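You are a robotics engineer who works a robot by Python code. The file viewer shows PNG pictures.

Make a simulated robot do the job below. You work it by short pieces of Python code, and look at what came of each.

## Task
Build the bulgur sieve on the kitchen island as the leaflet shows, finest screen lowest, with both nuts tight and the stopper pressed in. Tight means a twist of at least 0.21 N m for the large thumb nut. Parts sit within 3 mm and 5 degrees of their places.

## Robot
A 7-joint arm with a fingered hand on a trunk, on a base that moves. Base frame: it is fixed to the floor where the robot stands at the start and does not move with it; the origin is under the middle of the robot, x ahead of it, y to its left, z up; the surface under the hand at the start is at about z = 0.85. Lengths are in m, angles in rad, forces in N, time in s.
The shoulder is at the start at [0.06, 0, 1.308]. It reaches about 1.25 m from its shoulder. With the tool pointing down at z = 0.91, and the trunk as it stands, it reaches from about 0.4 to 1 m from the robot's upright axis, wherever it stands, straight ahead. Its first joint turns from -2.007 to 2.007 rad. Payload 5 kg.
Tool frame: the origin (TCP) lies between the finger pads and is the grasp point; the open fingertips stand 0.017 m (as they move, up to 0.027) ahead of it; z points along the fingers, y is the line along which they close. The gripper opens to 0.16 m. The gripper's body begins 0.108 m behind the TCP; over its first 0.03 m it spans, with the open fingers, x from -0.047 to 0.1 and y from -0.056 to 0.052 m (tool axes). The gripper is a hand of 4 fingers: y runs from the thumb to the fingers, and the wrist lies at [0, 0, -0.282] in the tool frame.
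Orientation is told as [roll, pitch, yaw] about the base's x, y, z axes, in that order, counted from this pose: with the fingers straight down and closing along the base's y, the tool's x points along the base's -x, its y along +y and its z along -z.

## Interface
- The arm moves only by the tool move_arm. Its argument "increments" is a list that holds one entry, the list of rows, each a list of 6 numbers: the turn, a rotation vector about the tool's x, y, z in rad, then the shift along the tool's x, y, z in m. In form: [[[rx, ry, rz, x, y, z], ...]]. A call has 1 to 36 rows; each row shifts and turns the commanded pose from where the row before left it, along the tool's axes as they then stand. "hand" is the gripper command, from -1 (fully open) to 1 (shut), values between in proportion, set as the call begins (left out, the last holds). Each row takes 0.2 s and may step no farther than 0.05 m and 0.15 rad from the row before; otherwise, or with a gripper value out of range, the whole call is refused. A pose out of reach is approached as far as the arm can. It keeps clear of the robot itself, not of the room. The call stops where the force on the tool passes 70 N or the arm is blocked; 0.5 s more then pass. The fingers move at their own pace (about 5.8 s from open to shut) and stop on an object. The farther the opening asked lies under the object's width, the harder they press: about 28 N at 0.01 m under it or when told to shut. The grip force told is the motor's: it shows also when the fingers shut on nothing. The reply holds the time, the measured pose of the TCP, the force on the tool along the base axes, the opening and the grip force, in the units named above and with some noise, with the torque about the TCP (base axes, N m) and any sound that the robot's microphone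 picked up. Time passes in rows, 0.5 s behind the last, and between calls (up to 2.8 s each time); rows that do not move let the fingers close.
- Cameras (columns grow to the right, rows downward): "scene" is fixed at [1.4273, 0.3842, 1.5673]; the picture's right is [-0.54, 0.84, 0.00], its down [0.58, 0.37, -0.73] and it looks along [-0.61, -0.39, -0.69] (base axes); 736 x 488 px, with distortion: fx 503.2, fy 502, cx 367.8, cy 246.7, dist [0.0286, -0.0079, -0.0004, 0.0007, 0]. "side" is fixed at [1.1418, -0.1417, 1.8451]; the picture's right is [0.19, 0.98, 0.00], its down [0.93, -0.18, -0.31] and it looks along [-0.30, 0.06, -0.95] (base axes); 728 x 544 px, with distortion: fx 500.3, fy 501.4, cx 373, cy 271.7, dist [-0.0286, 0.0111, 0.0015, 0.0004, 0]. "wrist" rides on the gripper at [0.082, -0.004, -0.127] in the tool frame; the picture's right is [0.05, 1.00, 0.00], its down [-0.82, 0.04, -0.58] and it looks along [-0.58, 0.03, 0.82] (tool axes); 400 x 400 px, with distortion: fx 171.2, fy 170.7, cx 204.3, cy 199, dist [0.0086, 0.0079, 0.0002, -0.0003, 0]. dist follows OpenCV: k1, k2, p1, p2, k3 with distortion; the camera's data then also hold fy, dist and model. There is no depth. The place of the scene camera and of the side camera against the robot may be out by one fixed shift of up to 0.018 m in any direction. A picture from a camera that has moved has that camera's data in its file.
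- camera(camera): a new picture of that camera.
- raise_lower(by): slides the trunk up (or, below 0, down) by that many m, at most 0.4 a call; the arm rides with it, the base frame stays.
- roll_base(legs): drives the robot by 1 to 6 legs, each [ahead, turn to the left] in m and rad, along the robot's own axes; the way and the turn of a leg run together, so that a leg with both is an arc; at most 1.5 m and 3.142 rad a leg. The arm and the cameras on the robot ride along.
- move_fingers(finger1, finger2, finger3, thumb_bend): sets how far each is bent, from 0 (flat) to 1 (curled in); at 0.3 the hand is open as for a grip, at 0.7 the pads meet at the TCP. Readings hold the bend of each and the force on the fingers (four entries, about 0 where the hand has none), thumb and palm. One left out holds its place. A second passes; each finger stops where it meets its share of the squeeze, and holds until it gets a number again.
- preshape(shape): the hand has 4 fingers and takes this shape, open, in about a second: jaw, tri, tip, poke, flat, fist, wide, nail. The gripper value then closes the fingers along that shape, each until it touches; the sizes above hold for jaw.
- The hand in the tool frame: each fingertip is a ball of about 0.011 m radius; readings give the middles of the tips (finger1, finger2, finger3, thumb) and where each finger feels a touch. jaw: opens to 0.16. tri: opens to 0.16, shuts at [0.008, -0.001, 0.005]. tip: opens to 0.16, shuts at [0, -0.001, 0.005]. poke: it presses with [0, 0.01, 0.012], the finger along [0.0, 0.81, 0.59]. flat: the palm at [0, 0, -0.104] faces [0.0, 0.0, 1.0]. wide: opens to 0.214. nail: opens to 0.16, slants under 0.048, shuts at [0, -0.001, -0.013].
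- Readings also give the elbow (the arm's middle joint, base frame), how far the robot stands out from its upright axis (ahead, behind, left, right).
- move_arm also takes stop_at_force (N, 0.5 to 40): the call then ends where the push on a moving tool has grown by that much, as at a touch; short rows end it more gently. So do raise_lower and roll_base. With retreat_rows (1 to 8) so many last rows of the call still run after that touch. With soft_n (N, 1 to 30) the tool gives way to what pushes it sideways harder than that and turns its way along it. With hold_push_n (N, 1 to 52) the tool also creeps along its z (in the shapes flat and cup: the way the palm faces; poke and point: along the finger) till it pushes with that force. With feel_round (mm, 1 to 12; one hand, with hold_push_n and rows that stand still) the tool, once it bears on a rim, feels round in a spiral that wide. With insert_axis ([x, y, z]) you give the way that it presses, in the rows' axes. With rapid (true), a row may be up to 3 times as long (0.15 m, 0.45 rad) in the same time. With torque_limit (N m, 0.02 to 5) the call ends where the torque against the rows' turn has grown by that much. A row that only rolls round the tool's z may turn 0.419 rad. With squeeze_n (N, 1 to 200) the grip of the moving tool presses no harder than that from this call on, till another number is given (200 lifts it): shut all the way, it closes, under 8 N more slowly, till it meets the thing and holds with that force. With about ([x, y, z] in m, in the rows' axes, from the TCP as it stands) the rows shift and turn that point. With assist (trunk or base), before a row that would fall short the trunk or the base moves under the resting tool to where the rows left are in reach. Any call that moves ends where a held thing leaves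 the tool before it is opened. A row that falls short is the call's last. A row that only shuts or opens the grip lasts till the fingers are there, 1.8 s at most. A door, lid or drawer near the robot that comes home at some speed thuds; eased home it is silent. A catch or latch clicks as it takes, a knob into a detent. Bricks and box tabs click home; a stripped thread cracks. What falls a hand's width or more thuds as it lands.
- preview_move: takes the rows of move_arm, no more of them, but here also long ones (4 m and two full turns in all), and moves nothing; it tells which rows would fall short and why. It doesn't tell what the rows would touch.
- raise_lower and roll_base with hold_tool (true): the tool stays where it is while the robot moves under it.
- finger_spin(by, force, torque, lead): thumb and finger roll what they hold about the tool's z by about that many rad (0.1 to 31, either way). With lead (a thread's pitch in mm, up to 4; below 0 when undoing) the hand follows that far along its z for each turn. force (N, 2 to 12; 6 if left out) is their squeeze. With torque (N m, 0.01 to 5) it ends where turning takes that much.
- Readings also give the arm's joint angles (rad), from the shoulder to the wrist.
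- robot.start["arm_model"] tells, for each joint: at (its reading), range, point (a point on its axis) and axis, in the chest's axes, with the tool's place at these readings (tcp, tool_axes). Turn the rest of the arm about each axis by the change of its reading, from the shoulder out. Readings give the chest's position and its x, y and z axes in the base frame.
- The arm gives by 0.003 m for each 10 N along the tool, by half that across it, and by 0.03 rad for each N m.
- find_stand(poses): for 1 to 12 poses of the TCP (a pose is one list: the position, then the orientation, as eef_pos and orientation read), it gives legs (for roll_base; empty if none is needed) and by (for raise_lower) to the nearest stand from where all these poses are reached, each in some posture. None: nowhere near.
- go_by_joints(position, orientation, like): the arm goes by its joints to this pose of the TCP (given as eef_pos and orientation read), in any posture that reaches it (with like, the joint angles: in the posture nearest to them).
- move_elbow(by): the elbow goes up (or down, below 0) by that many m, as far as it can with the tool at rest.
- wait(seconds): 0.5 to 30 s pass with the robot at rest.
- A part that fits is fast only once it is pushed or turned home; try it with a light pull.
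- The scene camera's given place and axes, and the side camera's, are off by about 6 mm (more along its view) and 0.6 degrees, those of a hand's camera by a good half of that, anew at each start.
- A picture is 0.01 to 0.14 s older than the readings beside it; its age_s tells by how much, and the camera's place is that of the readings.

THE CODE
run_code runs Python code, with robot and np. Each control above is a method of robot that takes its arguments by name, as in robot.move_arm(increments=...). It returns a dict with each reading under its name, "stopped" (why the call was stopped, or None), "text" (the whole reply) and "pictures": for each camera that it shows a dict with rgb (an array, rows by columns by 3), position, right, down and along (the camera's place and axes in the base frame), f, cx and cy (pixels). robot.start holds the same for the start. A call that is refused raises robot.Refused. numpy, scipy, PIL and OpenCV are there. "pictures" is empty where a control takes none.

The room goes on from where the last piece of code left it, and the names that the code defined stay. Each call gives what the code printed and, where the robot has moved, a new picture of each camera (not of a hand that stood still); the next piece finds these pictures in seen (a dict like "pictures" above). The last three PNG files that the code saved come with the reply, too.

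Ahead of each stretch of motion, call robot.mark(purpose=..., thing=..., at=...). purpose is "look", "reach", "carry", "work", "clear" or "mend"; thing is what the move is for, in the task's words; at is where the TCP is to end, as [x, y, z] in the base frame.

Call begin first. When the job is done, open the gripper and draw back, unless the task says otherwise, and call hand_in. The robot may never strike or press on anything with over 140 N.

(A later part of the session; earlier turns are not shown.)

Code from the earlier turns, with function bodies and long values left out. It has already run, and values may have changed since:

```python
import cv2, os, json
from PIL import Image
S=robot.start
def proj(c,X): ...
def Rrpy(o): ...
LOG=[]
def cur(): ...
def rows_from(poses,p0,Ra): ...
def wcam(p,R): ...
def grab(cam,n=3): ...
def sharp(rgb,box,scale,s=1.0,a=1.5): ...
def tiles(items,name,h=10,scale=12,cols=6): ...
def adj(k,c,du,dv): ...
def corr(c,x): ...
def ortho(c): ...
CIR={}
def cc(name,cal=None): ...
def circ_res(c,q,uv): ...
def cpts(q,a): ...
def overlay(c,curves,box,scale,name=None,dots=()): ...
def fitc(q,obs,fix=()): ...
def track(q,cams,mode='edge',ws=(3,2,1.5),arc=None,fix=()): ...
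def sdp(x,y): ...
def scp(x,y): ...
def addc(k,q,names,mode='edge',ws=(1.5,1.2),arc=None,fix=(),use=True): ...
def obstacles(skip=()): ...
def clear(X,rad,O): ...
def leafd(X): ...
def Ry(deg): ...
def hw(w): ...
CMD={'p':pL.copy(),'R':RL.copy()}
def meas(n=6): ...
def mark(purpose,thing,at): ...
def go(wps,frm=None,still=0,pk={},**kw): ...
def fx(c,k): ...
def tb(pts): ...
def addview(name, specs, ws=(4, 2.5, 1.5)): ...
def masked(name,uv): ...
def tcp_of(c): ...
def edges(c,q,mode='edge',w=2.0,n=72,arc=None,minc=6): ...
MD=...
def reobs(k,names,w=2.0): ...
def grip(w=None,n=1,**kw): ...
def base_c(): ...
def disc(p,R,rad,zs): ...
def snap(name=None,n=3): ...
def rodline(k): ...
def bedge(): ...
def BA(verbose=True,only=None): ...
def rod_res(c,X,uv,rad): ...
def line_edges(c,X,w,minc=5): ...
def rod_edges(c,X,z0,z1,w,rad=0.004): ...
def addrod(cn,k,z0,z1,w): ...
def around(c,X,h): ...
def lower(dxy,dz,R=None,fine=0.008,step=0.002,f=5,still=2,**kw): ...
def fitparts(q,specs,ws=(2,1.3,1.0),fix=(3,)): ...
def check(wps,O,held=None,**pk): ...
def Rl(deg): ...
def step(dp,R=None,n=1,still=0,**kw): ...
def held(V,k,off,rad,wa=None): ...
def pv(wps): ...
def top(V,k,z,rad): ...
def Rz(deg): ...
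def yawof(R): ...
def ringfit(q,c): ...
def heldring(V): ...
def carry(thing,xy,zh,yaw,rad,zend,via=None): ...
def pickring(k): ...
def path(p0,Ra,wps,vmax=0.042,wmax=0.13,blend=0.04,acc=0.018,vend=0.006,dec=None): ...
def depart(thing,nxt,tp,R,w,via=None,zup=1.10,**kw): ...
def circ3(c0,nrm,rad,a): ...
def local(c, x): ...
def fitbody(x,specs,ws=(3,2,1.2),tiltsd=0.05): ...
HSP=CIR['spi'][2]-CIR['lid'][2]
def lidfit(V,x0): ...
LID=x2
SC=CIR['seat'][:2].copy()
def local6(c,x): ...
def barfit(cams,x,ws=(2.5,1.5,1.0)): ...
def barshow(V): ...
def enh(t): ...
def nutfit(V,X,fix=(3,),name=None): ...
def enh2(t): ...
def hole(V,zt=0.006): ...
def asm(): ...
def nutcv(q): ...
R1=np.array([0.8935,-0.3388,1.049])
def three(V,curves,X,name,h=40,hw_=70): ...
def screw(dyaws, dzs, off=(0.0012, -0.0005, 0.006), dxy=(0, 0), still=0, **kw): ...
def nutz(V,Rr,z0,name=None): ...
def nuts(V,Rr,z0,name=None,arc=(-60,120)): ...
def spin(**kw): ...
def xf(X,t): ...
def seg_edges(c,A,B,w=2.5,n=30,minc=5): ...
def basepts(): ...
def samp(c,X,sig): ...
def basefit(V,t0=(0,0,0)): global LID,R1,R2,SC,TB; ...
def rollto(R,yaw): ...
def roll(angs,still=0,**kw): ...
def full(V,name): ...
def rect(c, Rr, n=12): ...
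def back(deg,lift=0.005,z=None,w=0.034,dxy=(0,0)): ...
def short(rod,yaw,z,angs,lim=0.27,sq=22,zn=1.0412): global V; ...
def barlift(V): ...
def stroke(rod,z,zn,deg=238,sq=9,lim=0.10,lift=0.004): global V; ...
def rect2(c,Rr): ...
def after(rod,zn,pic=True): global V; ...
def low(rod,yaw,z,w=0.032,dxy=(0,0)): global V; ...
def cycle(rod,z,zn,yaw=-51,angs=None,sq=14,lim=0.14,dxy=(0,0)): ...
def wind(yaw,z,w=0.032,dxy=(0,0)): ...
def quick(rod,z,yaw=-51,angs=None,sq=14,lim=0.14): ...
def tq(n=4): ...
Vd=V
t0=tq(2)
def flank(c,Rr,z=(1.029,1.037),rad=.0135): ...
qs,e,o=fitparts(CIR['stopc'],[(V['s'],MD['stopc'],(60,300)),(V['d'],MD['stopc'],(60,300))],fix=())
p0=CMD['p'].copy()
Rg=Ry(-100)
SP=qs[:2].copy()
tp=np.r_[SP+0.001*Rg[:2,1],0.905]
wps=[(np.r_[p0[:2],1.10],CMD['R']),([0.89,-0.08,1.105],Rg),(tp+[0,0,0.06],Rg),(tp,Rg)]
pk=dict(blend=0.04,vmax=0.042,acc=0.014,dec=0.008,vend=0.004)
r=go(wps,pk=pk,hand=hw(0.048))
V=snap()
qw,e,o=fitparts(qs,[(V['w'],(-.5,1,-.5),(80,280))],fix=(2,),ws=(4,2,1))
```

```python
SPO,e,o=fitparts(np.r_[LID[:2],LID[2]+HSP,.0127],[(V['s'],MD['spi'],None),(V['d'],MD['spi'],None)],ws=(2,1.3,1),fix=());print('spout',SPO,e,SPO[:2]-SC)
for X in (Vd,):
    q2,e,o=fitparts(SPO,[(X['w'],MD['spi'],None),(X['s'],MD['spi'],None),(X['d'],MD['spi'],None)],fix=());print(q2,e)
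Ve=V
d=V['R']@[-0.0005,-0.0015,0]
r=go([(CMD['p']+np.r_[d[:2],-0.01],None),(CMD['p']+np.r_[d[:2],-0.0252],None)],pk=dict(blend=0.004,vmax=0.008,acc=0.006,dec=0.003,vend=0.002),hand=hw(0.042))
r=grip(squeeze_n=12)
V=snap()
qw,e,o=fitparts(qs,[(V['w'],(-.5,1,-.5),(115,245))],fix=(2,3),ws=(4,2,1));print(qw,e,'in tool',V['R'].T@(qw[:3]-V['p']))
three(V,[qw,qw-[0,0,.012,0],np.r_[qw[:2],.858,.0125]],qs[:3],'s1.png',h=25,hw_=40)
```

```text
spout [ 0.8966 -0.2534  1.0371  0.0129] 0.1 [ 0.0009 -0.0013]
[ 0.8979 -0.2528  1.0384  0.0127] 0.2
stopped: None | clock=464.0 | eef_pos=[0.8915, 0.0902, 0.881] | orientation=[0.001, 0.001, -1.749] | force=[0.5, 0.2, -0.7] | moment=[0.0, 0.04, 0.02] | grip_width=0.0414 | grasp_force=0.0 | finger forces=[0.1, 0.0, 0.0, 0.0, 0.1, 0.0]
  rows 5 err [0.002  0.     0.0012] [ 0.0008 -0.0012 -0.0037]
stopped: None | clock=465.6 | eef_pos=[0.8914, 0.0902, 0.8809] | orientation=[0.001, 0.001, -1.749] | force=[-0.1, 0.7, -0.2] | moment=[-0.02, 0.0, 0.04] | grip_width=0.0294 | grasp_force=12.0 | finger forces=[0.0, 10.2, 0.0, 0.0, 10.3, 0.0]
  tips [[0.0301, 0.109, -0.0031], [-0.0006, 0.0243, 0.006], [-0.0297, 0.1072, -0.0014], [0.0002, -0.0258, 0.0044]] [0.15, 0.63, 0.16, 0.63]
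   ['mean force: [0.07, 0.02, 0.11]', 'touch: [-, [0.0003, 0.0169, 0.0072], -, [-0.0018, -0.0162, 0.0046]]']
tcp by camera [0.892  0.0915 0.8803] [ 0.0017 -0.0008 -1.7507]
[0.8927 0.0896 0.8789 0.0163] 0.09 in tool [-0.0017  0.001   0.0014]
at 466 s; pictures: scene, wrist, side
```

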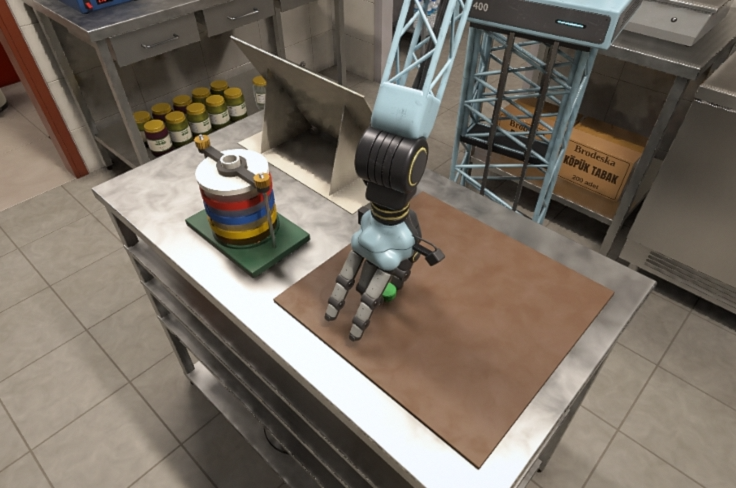

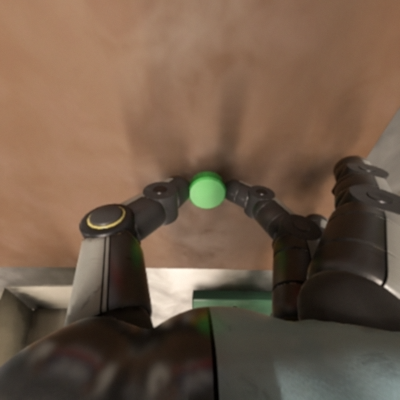

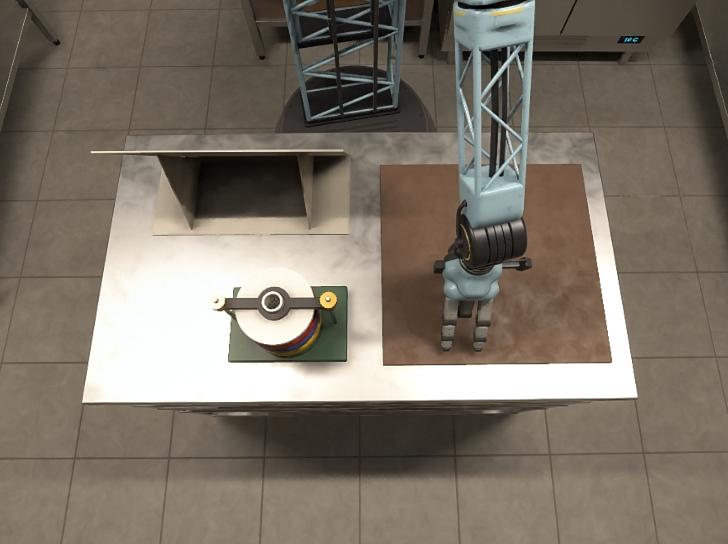

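View /workdir/runs/start0/s1.png

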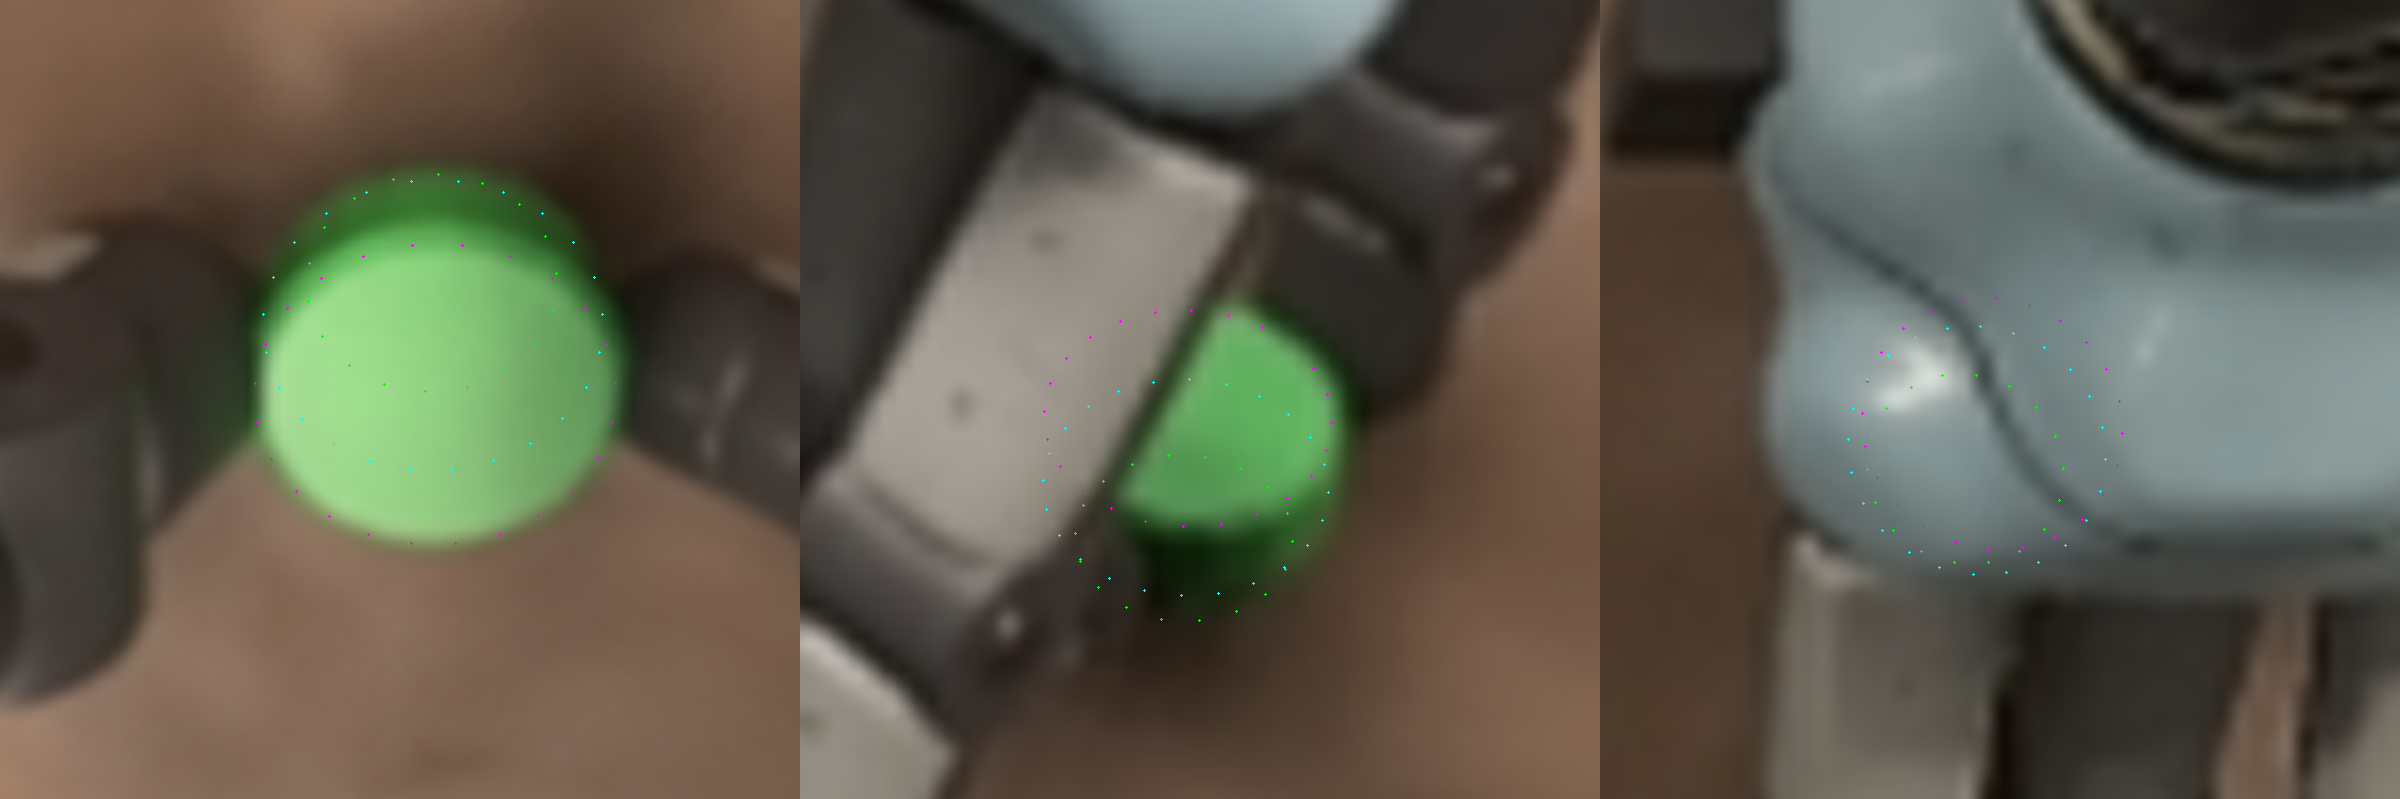

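```python
SOFF=np.array([-0.001,0.0008,0.0015]);Rg=Ry(-120);SPT=np.array([0.8970,-0.2532])
p0=CMD['p'].copy();tp=np.r_[SPT-(Rg@SOFF)[:2]-[0.002,0.0003],1.0675]
wps=[(p0+[0,0,0.06],CMD['R']),([0.893,-0.07,1.11],Ry(-112)),(np.r_[tp[:2],1.105],Rg),(tp,Rg)]
pk=dict(blend=0.04,vmax=0.042,acc=0.011,dec=0.008,vend=0.004)
for p,R_ in path(p0,CMD['R'],wps,**pk): print(p)
mark('carry','stopper',np.r_[SPT,1.052])
r=go(wps,pk=pk)
def stopfit(V,name='s1.png'):
    X=V['p']+V['R']@SOFF
    qw,e,o=fitparts(np.r_[X,.0166],[(V['w'],(-.5,1,-.5),(110,250))],fix=(2,3),ws=(4,2,1));print('wrist',qw,e,'in tool',V['R'].T@(qw[:3]-V['p']))
    try:
        q2,e,o2=fitparts(np.r_[qw[:3],.0163],[(V['s'],(-.5,1,-.5),(-75,75)),],fix=(2,3),ws=(1.5,1));print('scene',q2,e)
    except Exception as ex: print(ex)
    three(V,[qw,qw-[0,0,.012,0],np.r_[qw[:2],qw[2]-.021,.0125],np.r_[SPT,1.0375,.0127]],qw[:3]-[0,0,.012],name,h=28,hw_=45);return qw
V=snap();qw=stopfit(V)
```

```text
[0.8895 0.0902 0.8902]
[0.8895 0.0901 0.9109]
[0.8896 0.0842 0.9397]
[0.8901 0.0614 0.9703]
[0.8907 0.0342 0.9992]
[0.8913 0.0071 1.0281]
[ 0.8919 -0.0201  1.057 ]
[ 0.8925 -0.0474  1.0856]
[ 0.893  -0.0787  1.1045]
[ 0.8935 -0.1161  1.1087]
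[ 0.8939 -0.1557  1.1076]
[ 0.8942 -0.1954  1.1066]
[ 0.8946 -0.2293  1.1056]
[ 0.8948 -0.2491  1.0985]
[ 0.8948 -0.2522  1.0826]
[ 0.8948 -0.2522  1.0713]
[ 0.8948 -0.2522  1.0675]
stopped: None | clock=469.4 | eef_pos=[0.8967, -0.2532, 1.0691] | orientation=[-0.002, 0.004, -2.104] | force=[0.3, -0.5, -1.4] | moment=[0.0, -0.02, 0.0] | grip_width=0.0293 | grasp_force=11.8 | finger forces=[0.1, 10.3, 0.0, 0.0, 10.4, 0.0]
  rows 17 err [ 0.0019 -0.001   0.0016] [ 0.0045 -0.0003 -0.0096]
   ['touch: [-, [0.0, 0.0167, 0.0069], -, [-0.0011, -0.016, 0.0048]]']
tcp by camera [ 0.8961 -0.2529  1.0688] [ 0.0021  0.0016 -2.1034]
wrist [ 0.8965 -0.2542  1.0673  0.0166] 0.09 in tool [-0.001   0.001   0.0015]
scene [ 0.8995 -0.2508  1.0673  0.0163] 0.23
at 469 s; pictures: scene, wrist, side
```

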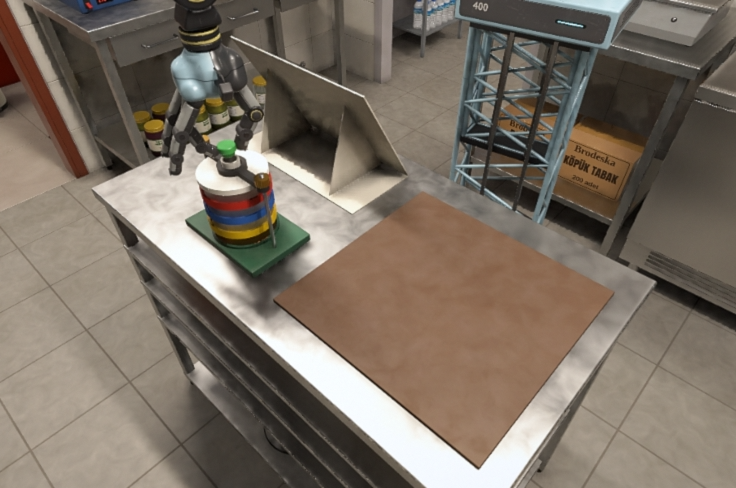

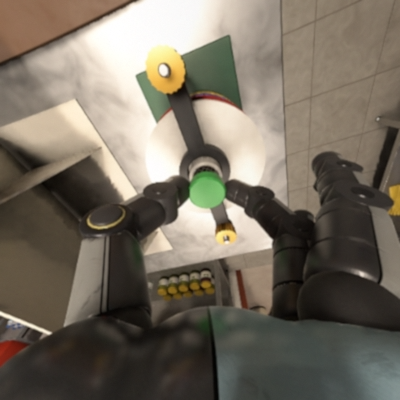

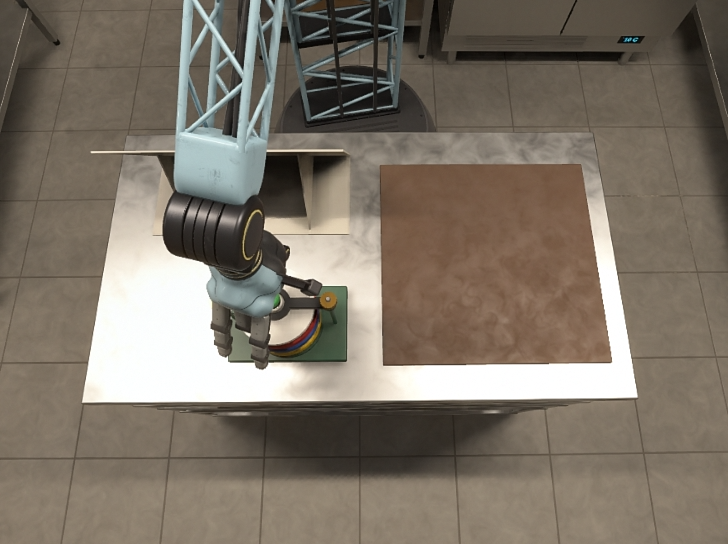

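View /workdir/runs/start0/s1.png

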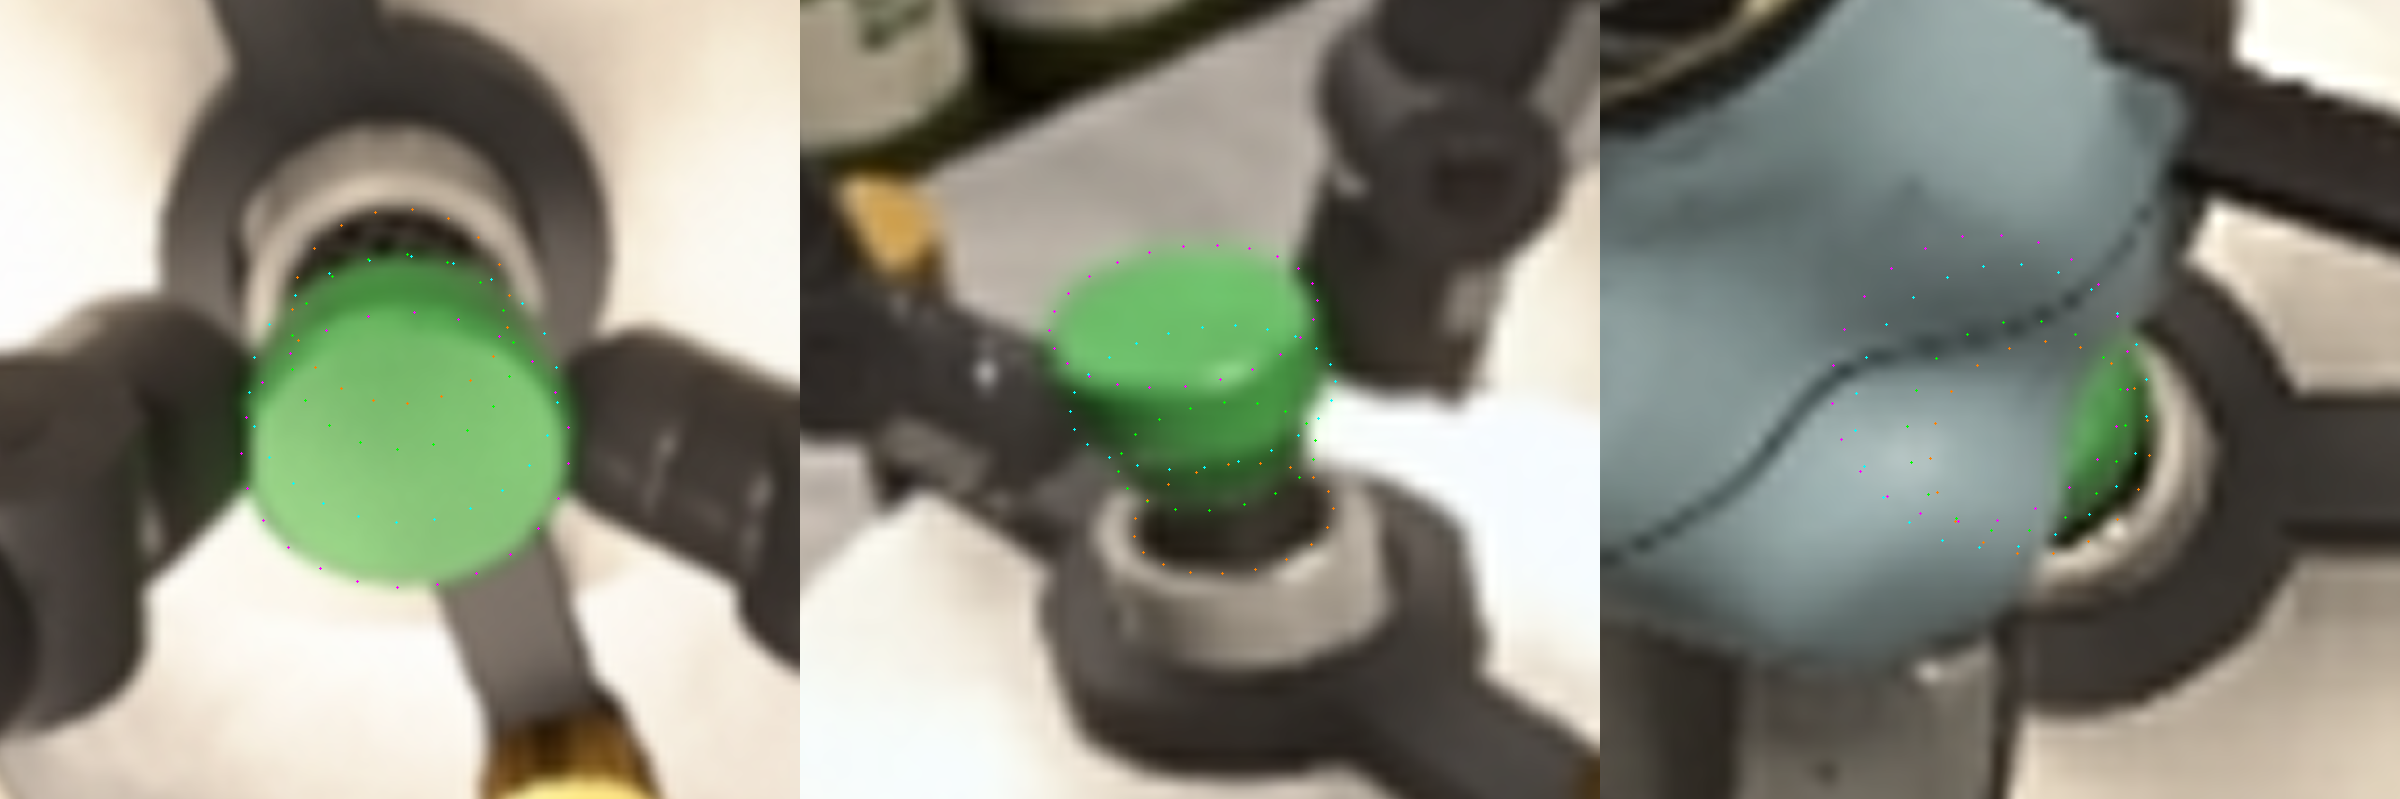

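```python
dz=[.002,.002,.002,.0015,.001,.001,.001,.0015,.0015,.0015,.0015,.001,.001,.001]
r=screw([0]*len(dz),dz,off=SOFF,dxy=(0,0.0010),still=0,stop_at_force=4)
V=snap();qw=stopfit(V)
```

```text
stopped: stopped in row 10: the force on the tool changed by as much as was asked; the commanded pose now lies on the row's line, as far along as the tool got | clock=472.0 | eef_pos=[0.8939, -0.2515, 1.057] | orientation=[0.0, 0.002, -2.104] | force=[2.1, -2.2, 0.2] | moment=[-0.02, -0.08, -0.02] | grip_width=0.0294 | grasp_force=11.8 | finger forces=[0.0, 11.9, 0.0, 0.1, 9.1, 0.0]
   ['touch: [-, [-0.0016, 0.0169, 0.0074], -, [-0.0009, -0.0158, 0.0058]]', "stopped in row 10: the force on the tool changed by as much as was asked; the commanded pose now lies on the row's line, as far along as the tool got"] [[0.0297, 0.0959, 0.0036], [-0.0006, 0.0243, 0.006], [-0.0297, 0.0987, 0.0033], [0.0002, -0.0258, 0.0044]]
  err [-0.0009 -0.0003  0.    ] yaw -120.55032009552521
tcp by camera [ 0.8971 -0.251   1.0569] [ 0.0064  0.0006 -2.1024]
wrist [ 0.8976 -0.2528  1.0554  0.0166] 0.1 in tool [-0.0013  0.0014  0.0015]
scene [ 0.899  -0.2512  1.0554  0.0163] 0.13
at 472 s; pictures: scene, wrist, side
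```

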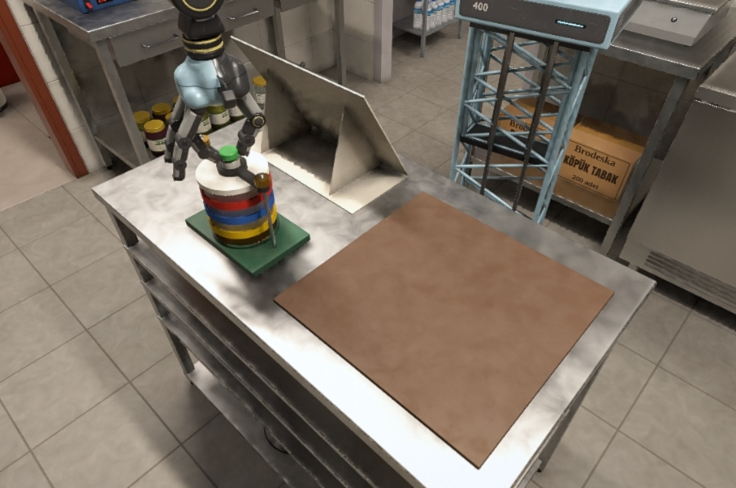

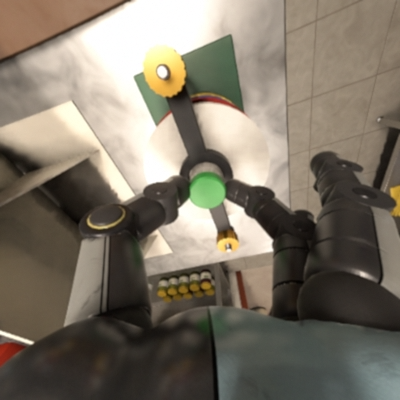

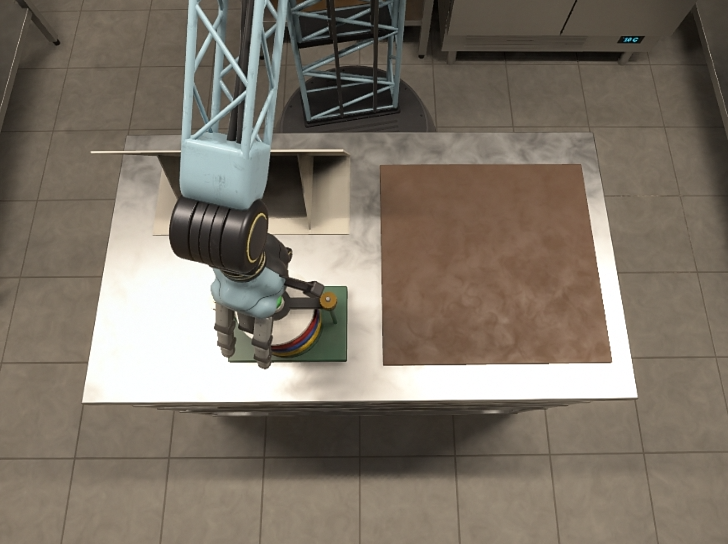

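View /workdir/runs/start0/s1.png

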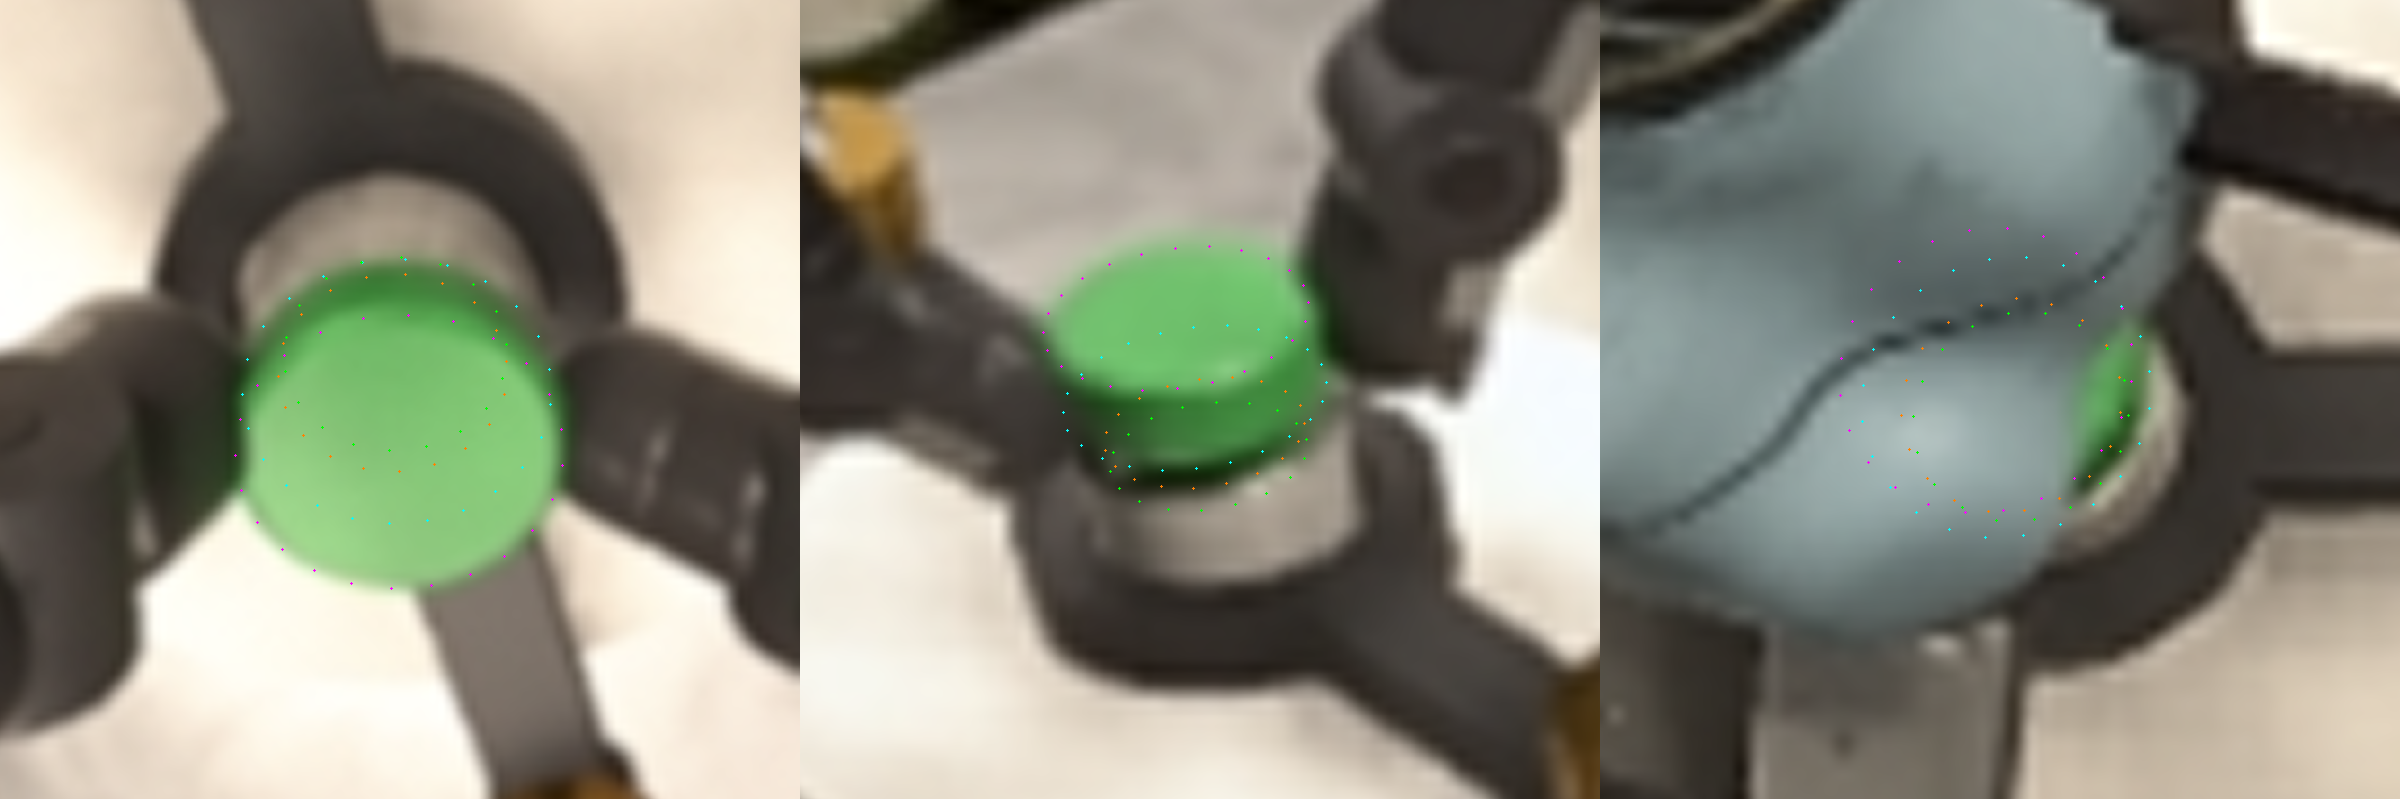

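```python
mark('work','stopper',np.r_[SPT,1.050])
r=step([0.0006,-0.0006,-0.001],n=1,still=7,hand=1.0,squeeze_n=26,hold_push_n=18)
CMD['p'][2]=r['eef_pos'][2]
V=snap();qw=stopfit(V)
```

```text
stopped: None | clock=473.7 | eef_pos=[0.8952, -0.2516, 1.0504] | orientation=[0.003, 0.001, -2.102] | force=[-0.6, -2.0, 16.9] | moment=[-0.03, 0.01, 0.02] | grip_width=0.0296 | grasp_force=26.1 | finger forces=[0.0, 28.7, 0.1, 0.1, 28.9, 0.0]
   ['mean force: [-0.31, -1.28, 15.02]', 'touch: [-, [-0.001, 0.0173, 0.0057], -, [-0.0009, -0.0162, 0.0052]]', 'heard: snap'] [[0.0297, 0.0949, 0.0041], [-0.0003, 0.0239, 0.005], [-0.0298, 0.0949, 0.0028], [-0.0006, -0.0254, 0.0024]]
tcp by camera [ 0.8963 -0.2516  1.0498] [ 0.0086  0.0009 -2.1032]
wrist [ 0.8963 -0.2547  1.0483  0.0166] 0.18 in tool [-0.0026  0.0016  0.0015]
scene [ 0.8966 -0.2521  1.0483  0.0163] 0.12
at 474 s; pictures: scene, wrist, side
```

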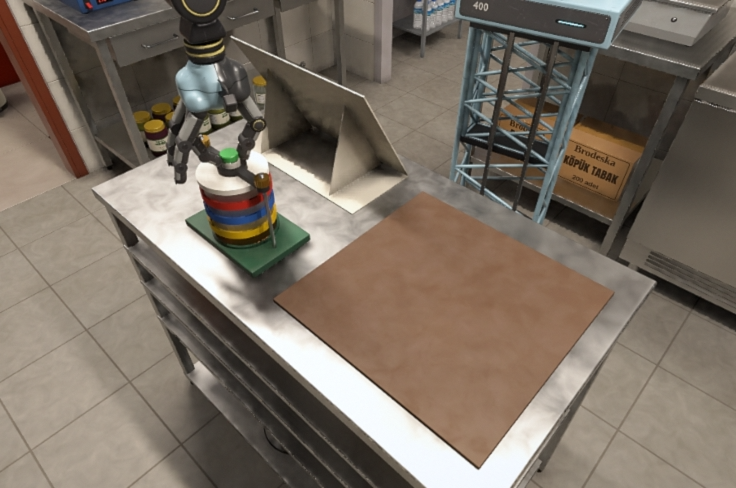

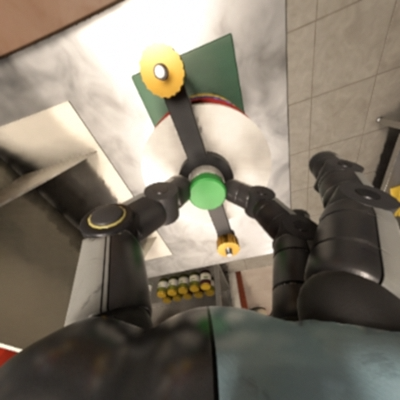

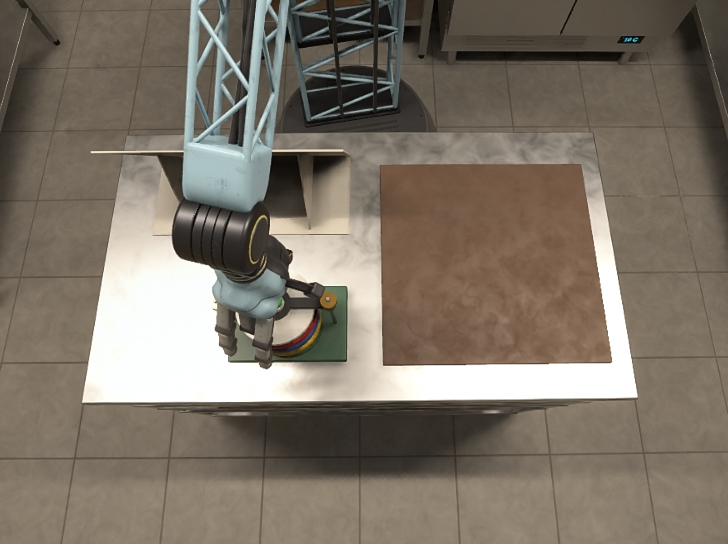

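View /workdir/runs/start0/s1.png

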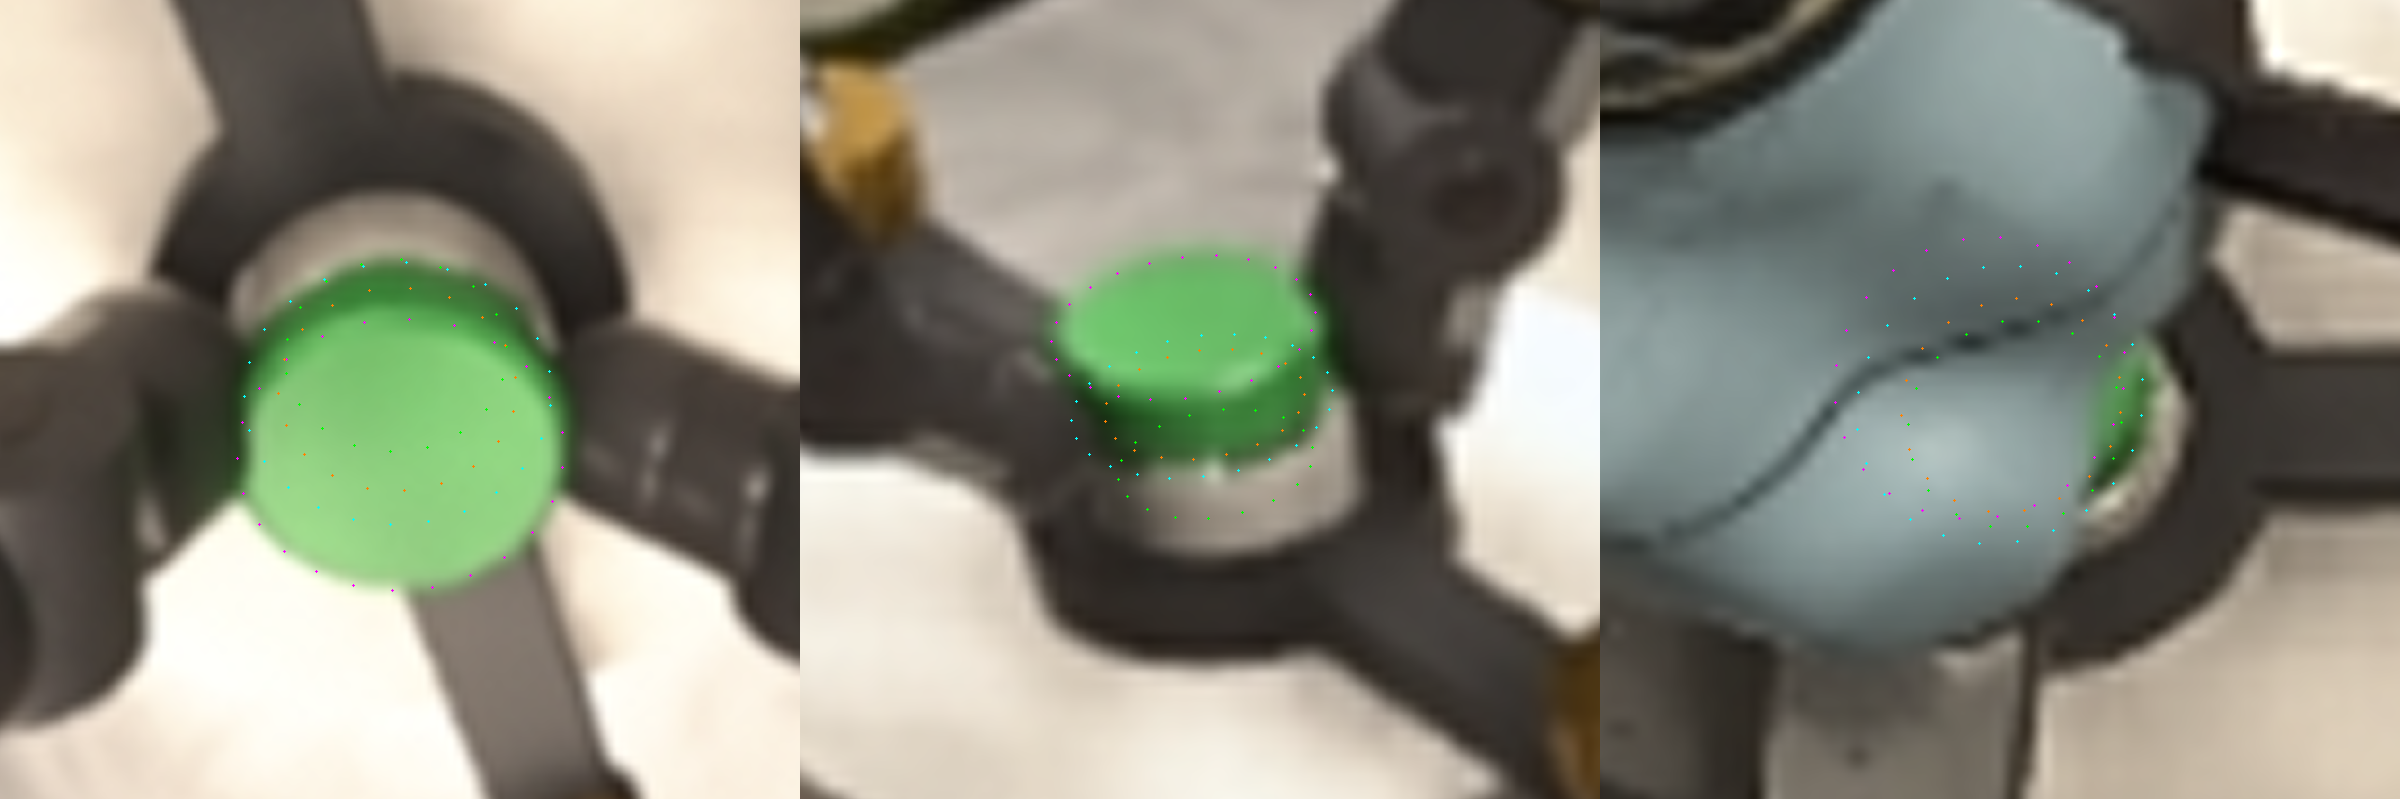

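```python
r=step([0,0,0.0055],n=3,still=2);f=r['mean force'][2];k=(17-f)/0.0055;print(f,k)
if f>-1.5:
    d=float(np.clip((f+2.5)/max(k,1500),0.0005,0.004));r=step([0,0,d],n=2,still=3)
V=snap();qw=stopfit(V)
```

```text
stopped: None | clock=474.8 | eef_pos=[0.8952, -0.2517, 1.0509] | orientation=[0.001, 0.001, -2.102] | force=[0.1, -0.6, 7.3] | moment=[-0.04, -0.01, -0.01] | grip_width=0.0296 | grasp_force=26.2 | finger forces=[0.0, 26.6, 0.0, 0.0, 27.0, 0.0]
   ['mean force: [-0.7, -0.79, 8.03]', 'touch: [-, [-0.0013, 0.0167, 0.0056], -, [-0.0009, -0.0155, 0.005]]'] [[0.0297, 0.0949, 0.0041], [-0.0003, 0.0239, 0.005], [-0.0298, 0.0949, 0.0028], [-0.0006, -0.0254, 0.0024]]
8.03 1630.9090909090912
stopped: None | clock=475.9 | eef_pos=[0.8948, -0.2519, 1.051] | orientation=[0.001, -0.001, -2.104] | force=[2.1, -2.1, 0.9] | moment=[-0.05, -0.03, 0.04] | grip_width=0.0293 | grasp_force=26.0 | finger forces=[0.0, 26.3, 0.0, 0.1, 24.0, 0.0]
   ['mean force: [1.3, -1.97, 0.96]', 'touch: [-, [-0.0016, 0.0171, 0.0056], -, [-0.0004, -0.0158, 0.0047]]'] [[0.0297, 0.0949, 0.0041], [-0.0003, 0.0239, 0.005], [-0.0298, 0.0949, 0.0028], [-0.0006, -0.0254, 0.0024]]
tcp by camera [ 0.8964 -0.2511  1.0498] [ 0.0034  0.0009 -2.1012]
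wrist [ 0.8969 -0.2535  1.0483  0.0166] 0.1 in tool [-0.0019  0.0016  0.0015]
scene [ 0.8967 -0.2519  1.0483  0.0163] 0.11
at 476 s; pictures: scene, wrist, side
```

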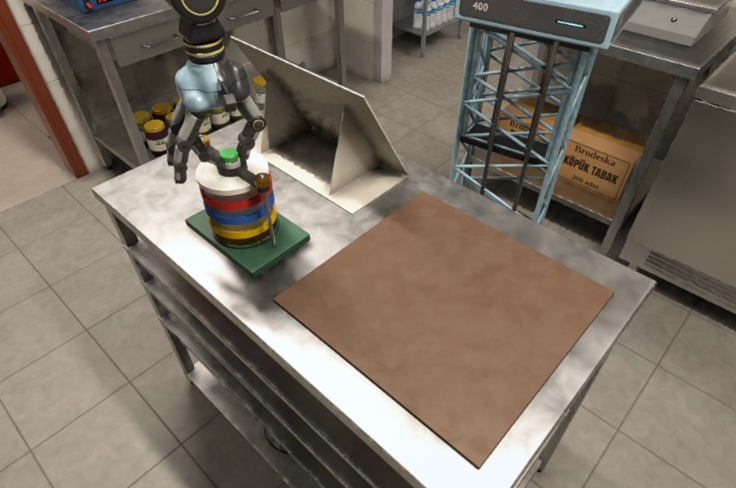

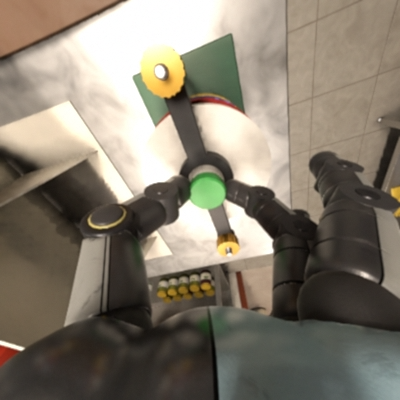

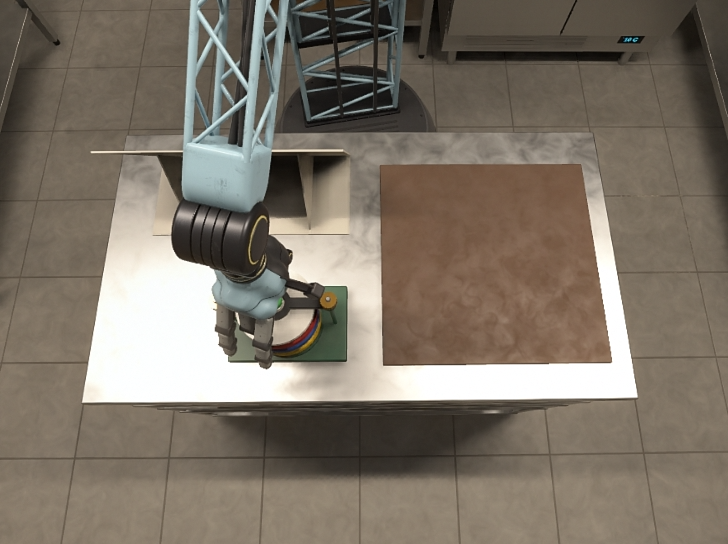

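View /workdir/runs/start0/s1.png

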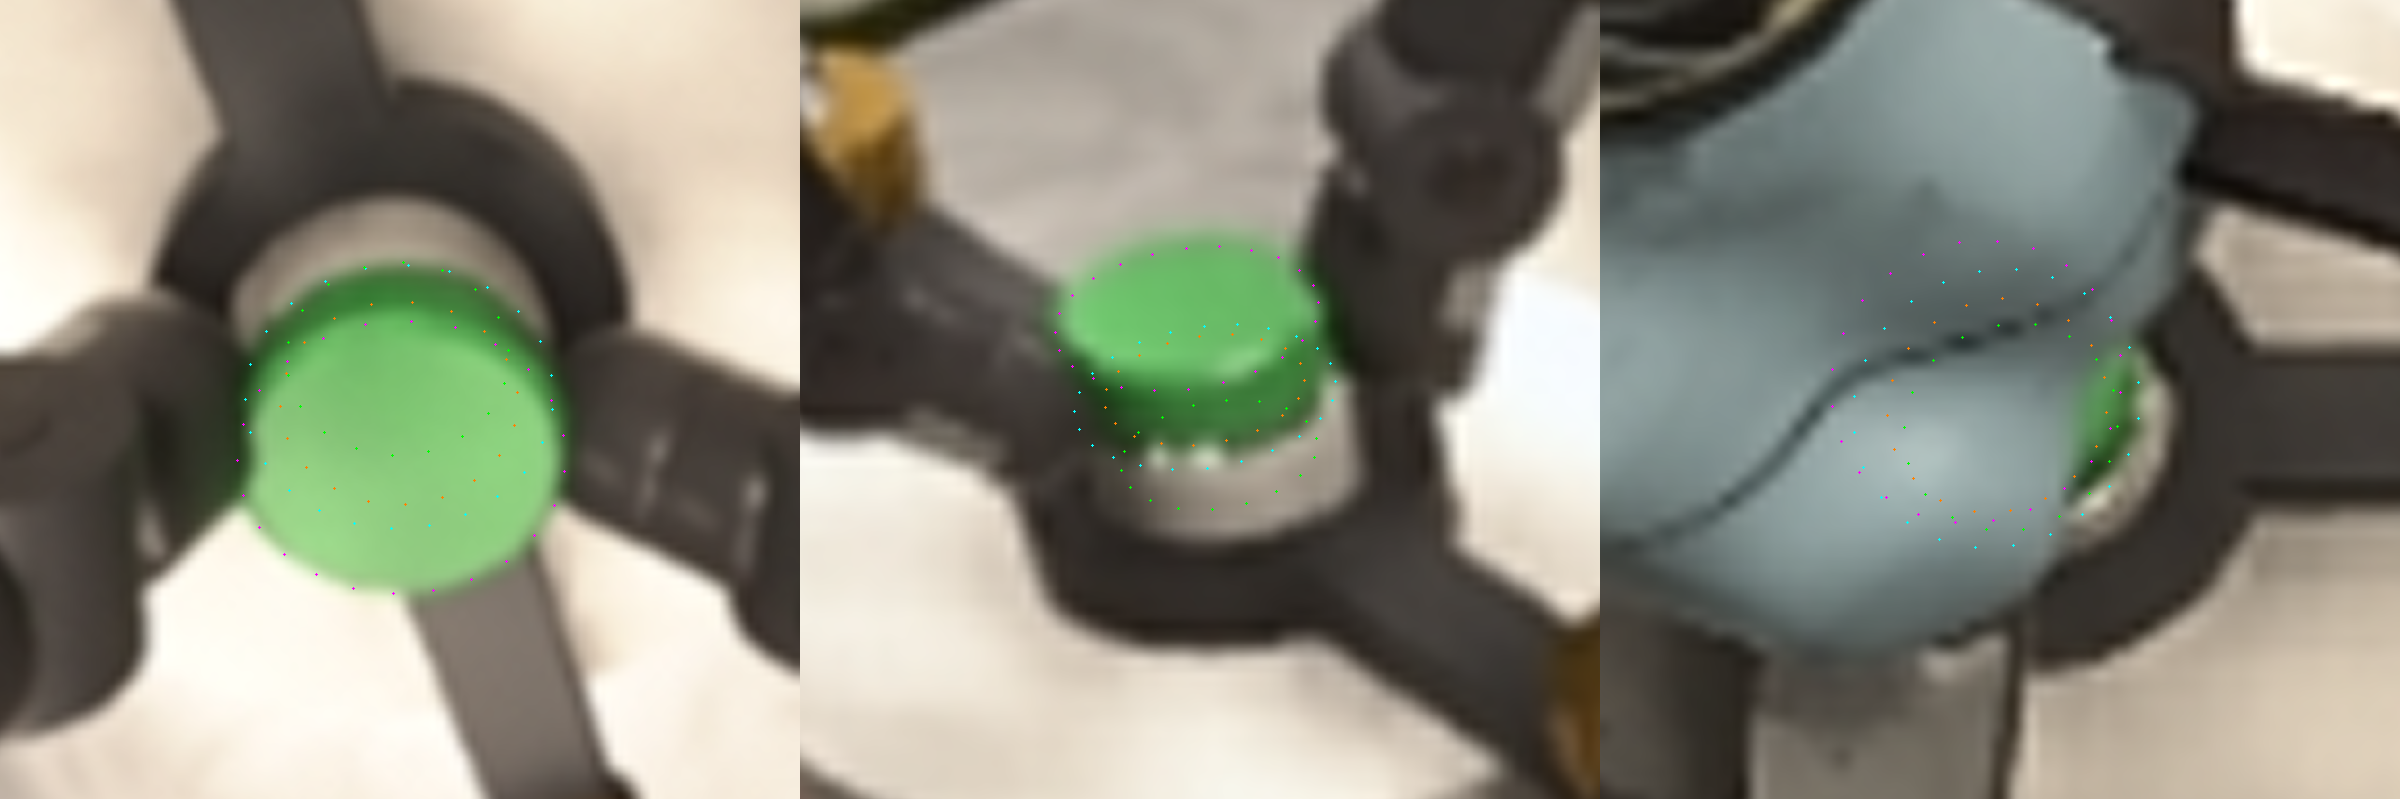

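```python
r=step([0,0,0.002],n=1,still=3)
V=snap();qw=stopfit(V)
```

```text
stopped: None | clock=477.0 | eef_pos=[0.895, -0.2533, 1.0514] | orientation=[0.001, 0.0, -2.1] | force=[0.6, 0.0, -0.8] | moment=[-0.03, -0.04, 0.03] | grip_width=0.0285 | grasp_force=11.1 | finger forces=[0.1, 10.7, 0.0, 0.0, 10.5, 0.0]
   ['mean force: [0.29, -0.65, -0.55]', 'touch: [-, [-0.0015, 0.0168, 0.0072], -, [-0.0011, -0.0157, 0.0049]]'] [[0.0299, 0.093, 0.0048], [0.0, 0.0248, 0.0061], [-0.0295, 0.093, 0.0048], [0.0, -0.0264, 0.0047]]
tcp by camera [ 0.8963 -0.2509  1.0516] [ 0.0048  0.0013 -2.1043]
wrist [ 0.897  -0.2525  1.0501  0.0166] 0.1 in tool [-0.001   0.0014  0.0015]
scene [ 0.8982 -0.251   1.0501  0.0163] 0.18
at 477 s; pictures: scene, wrist, side
```

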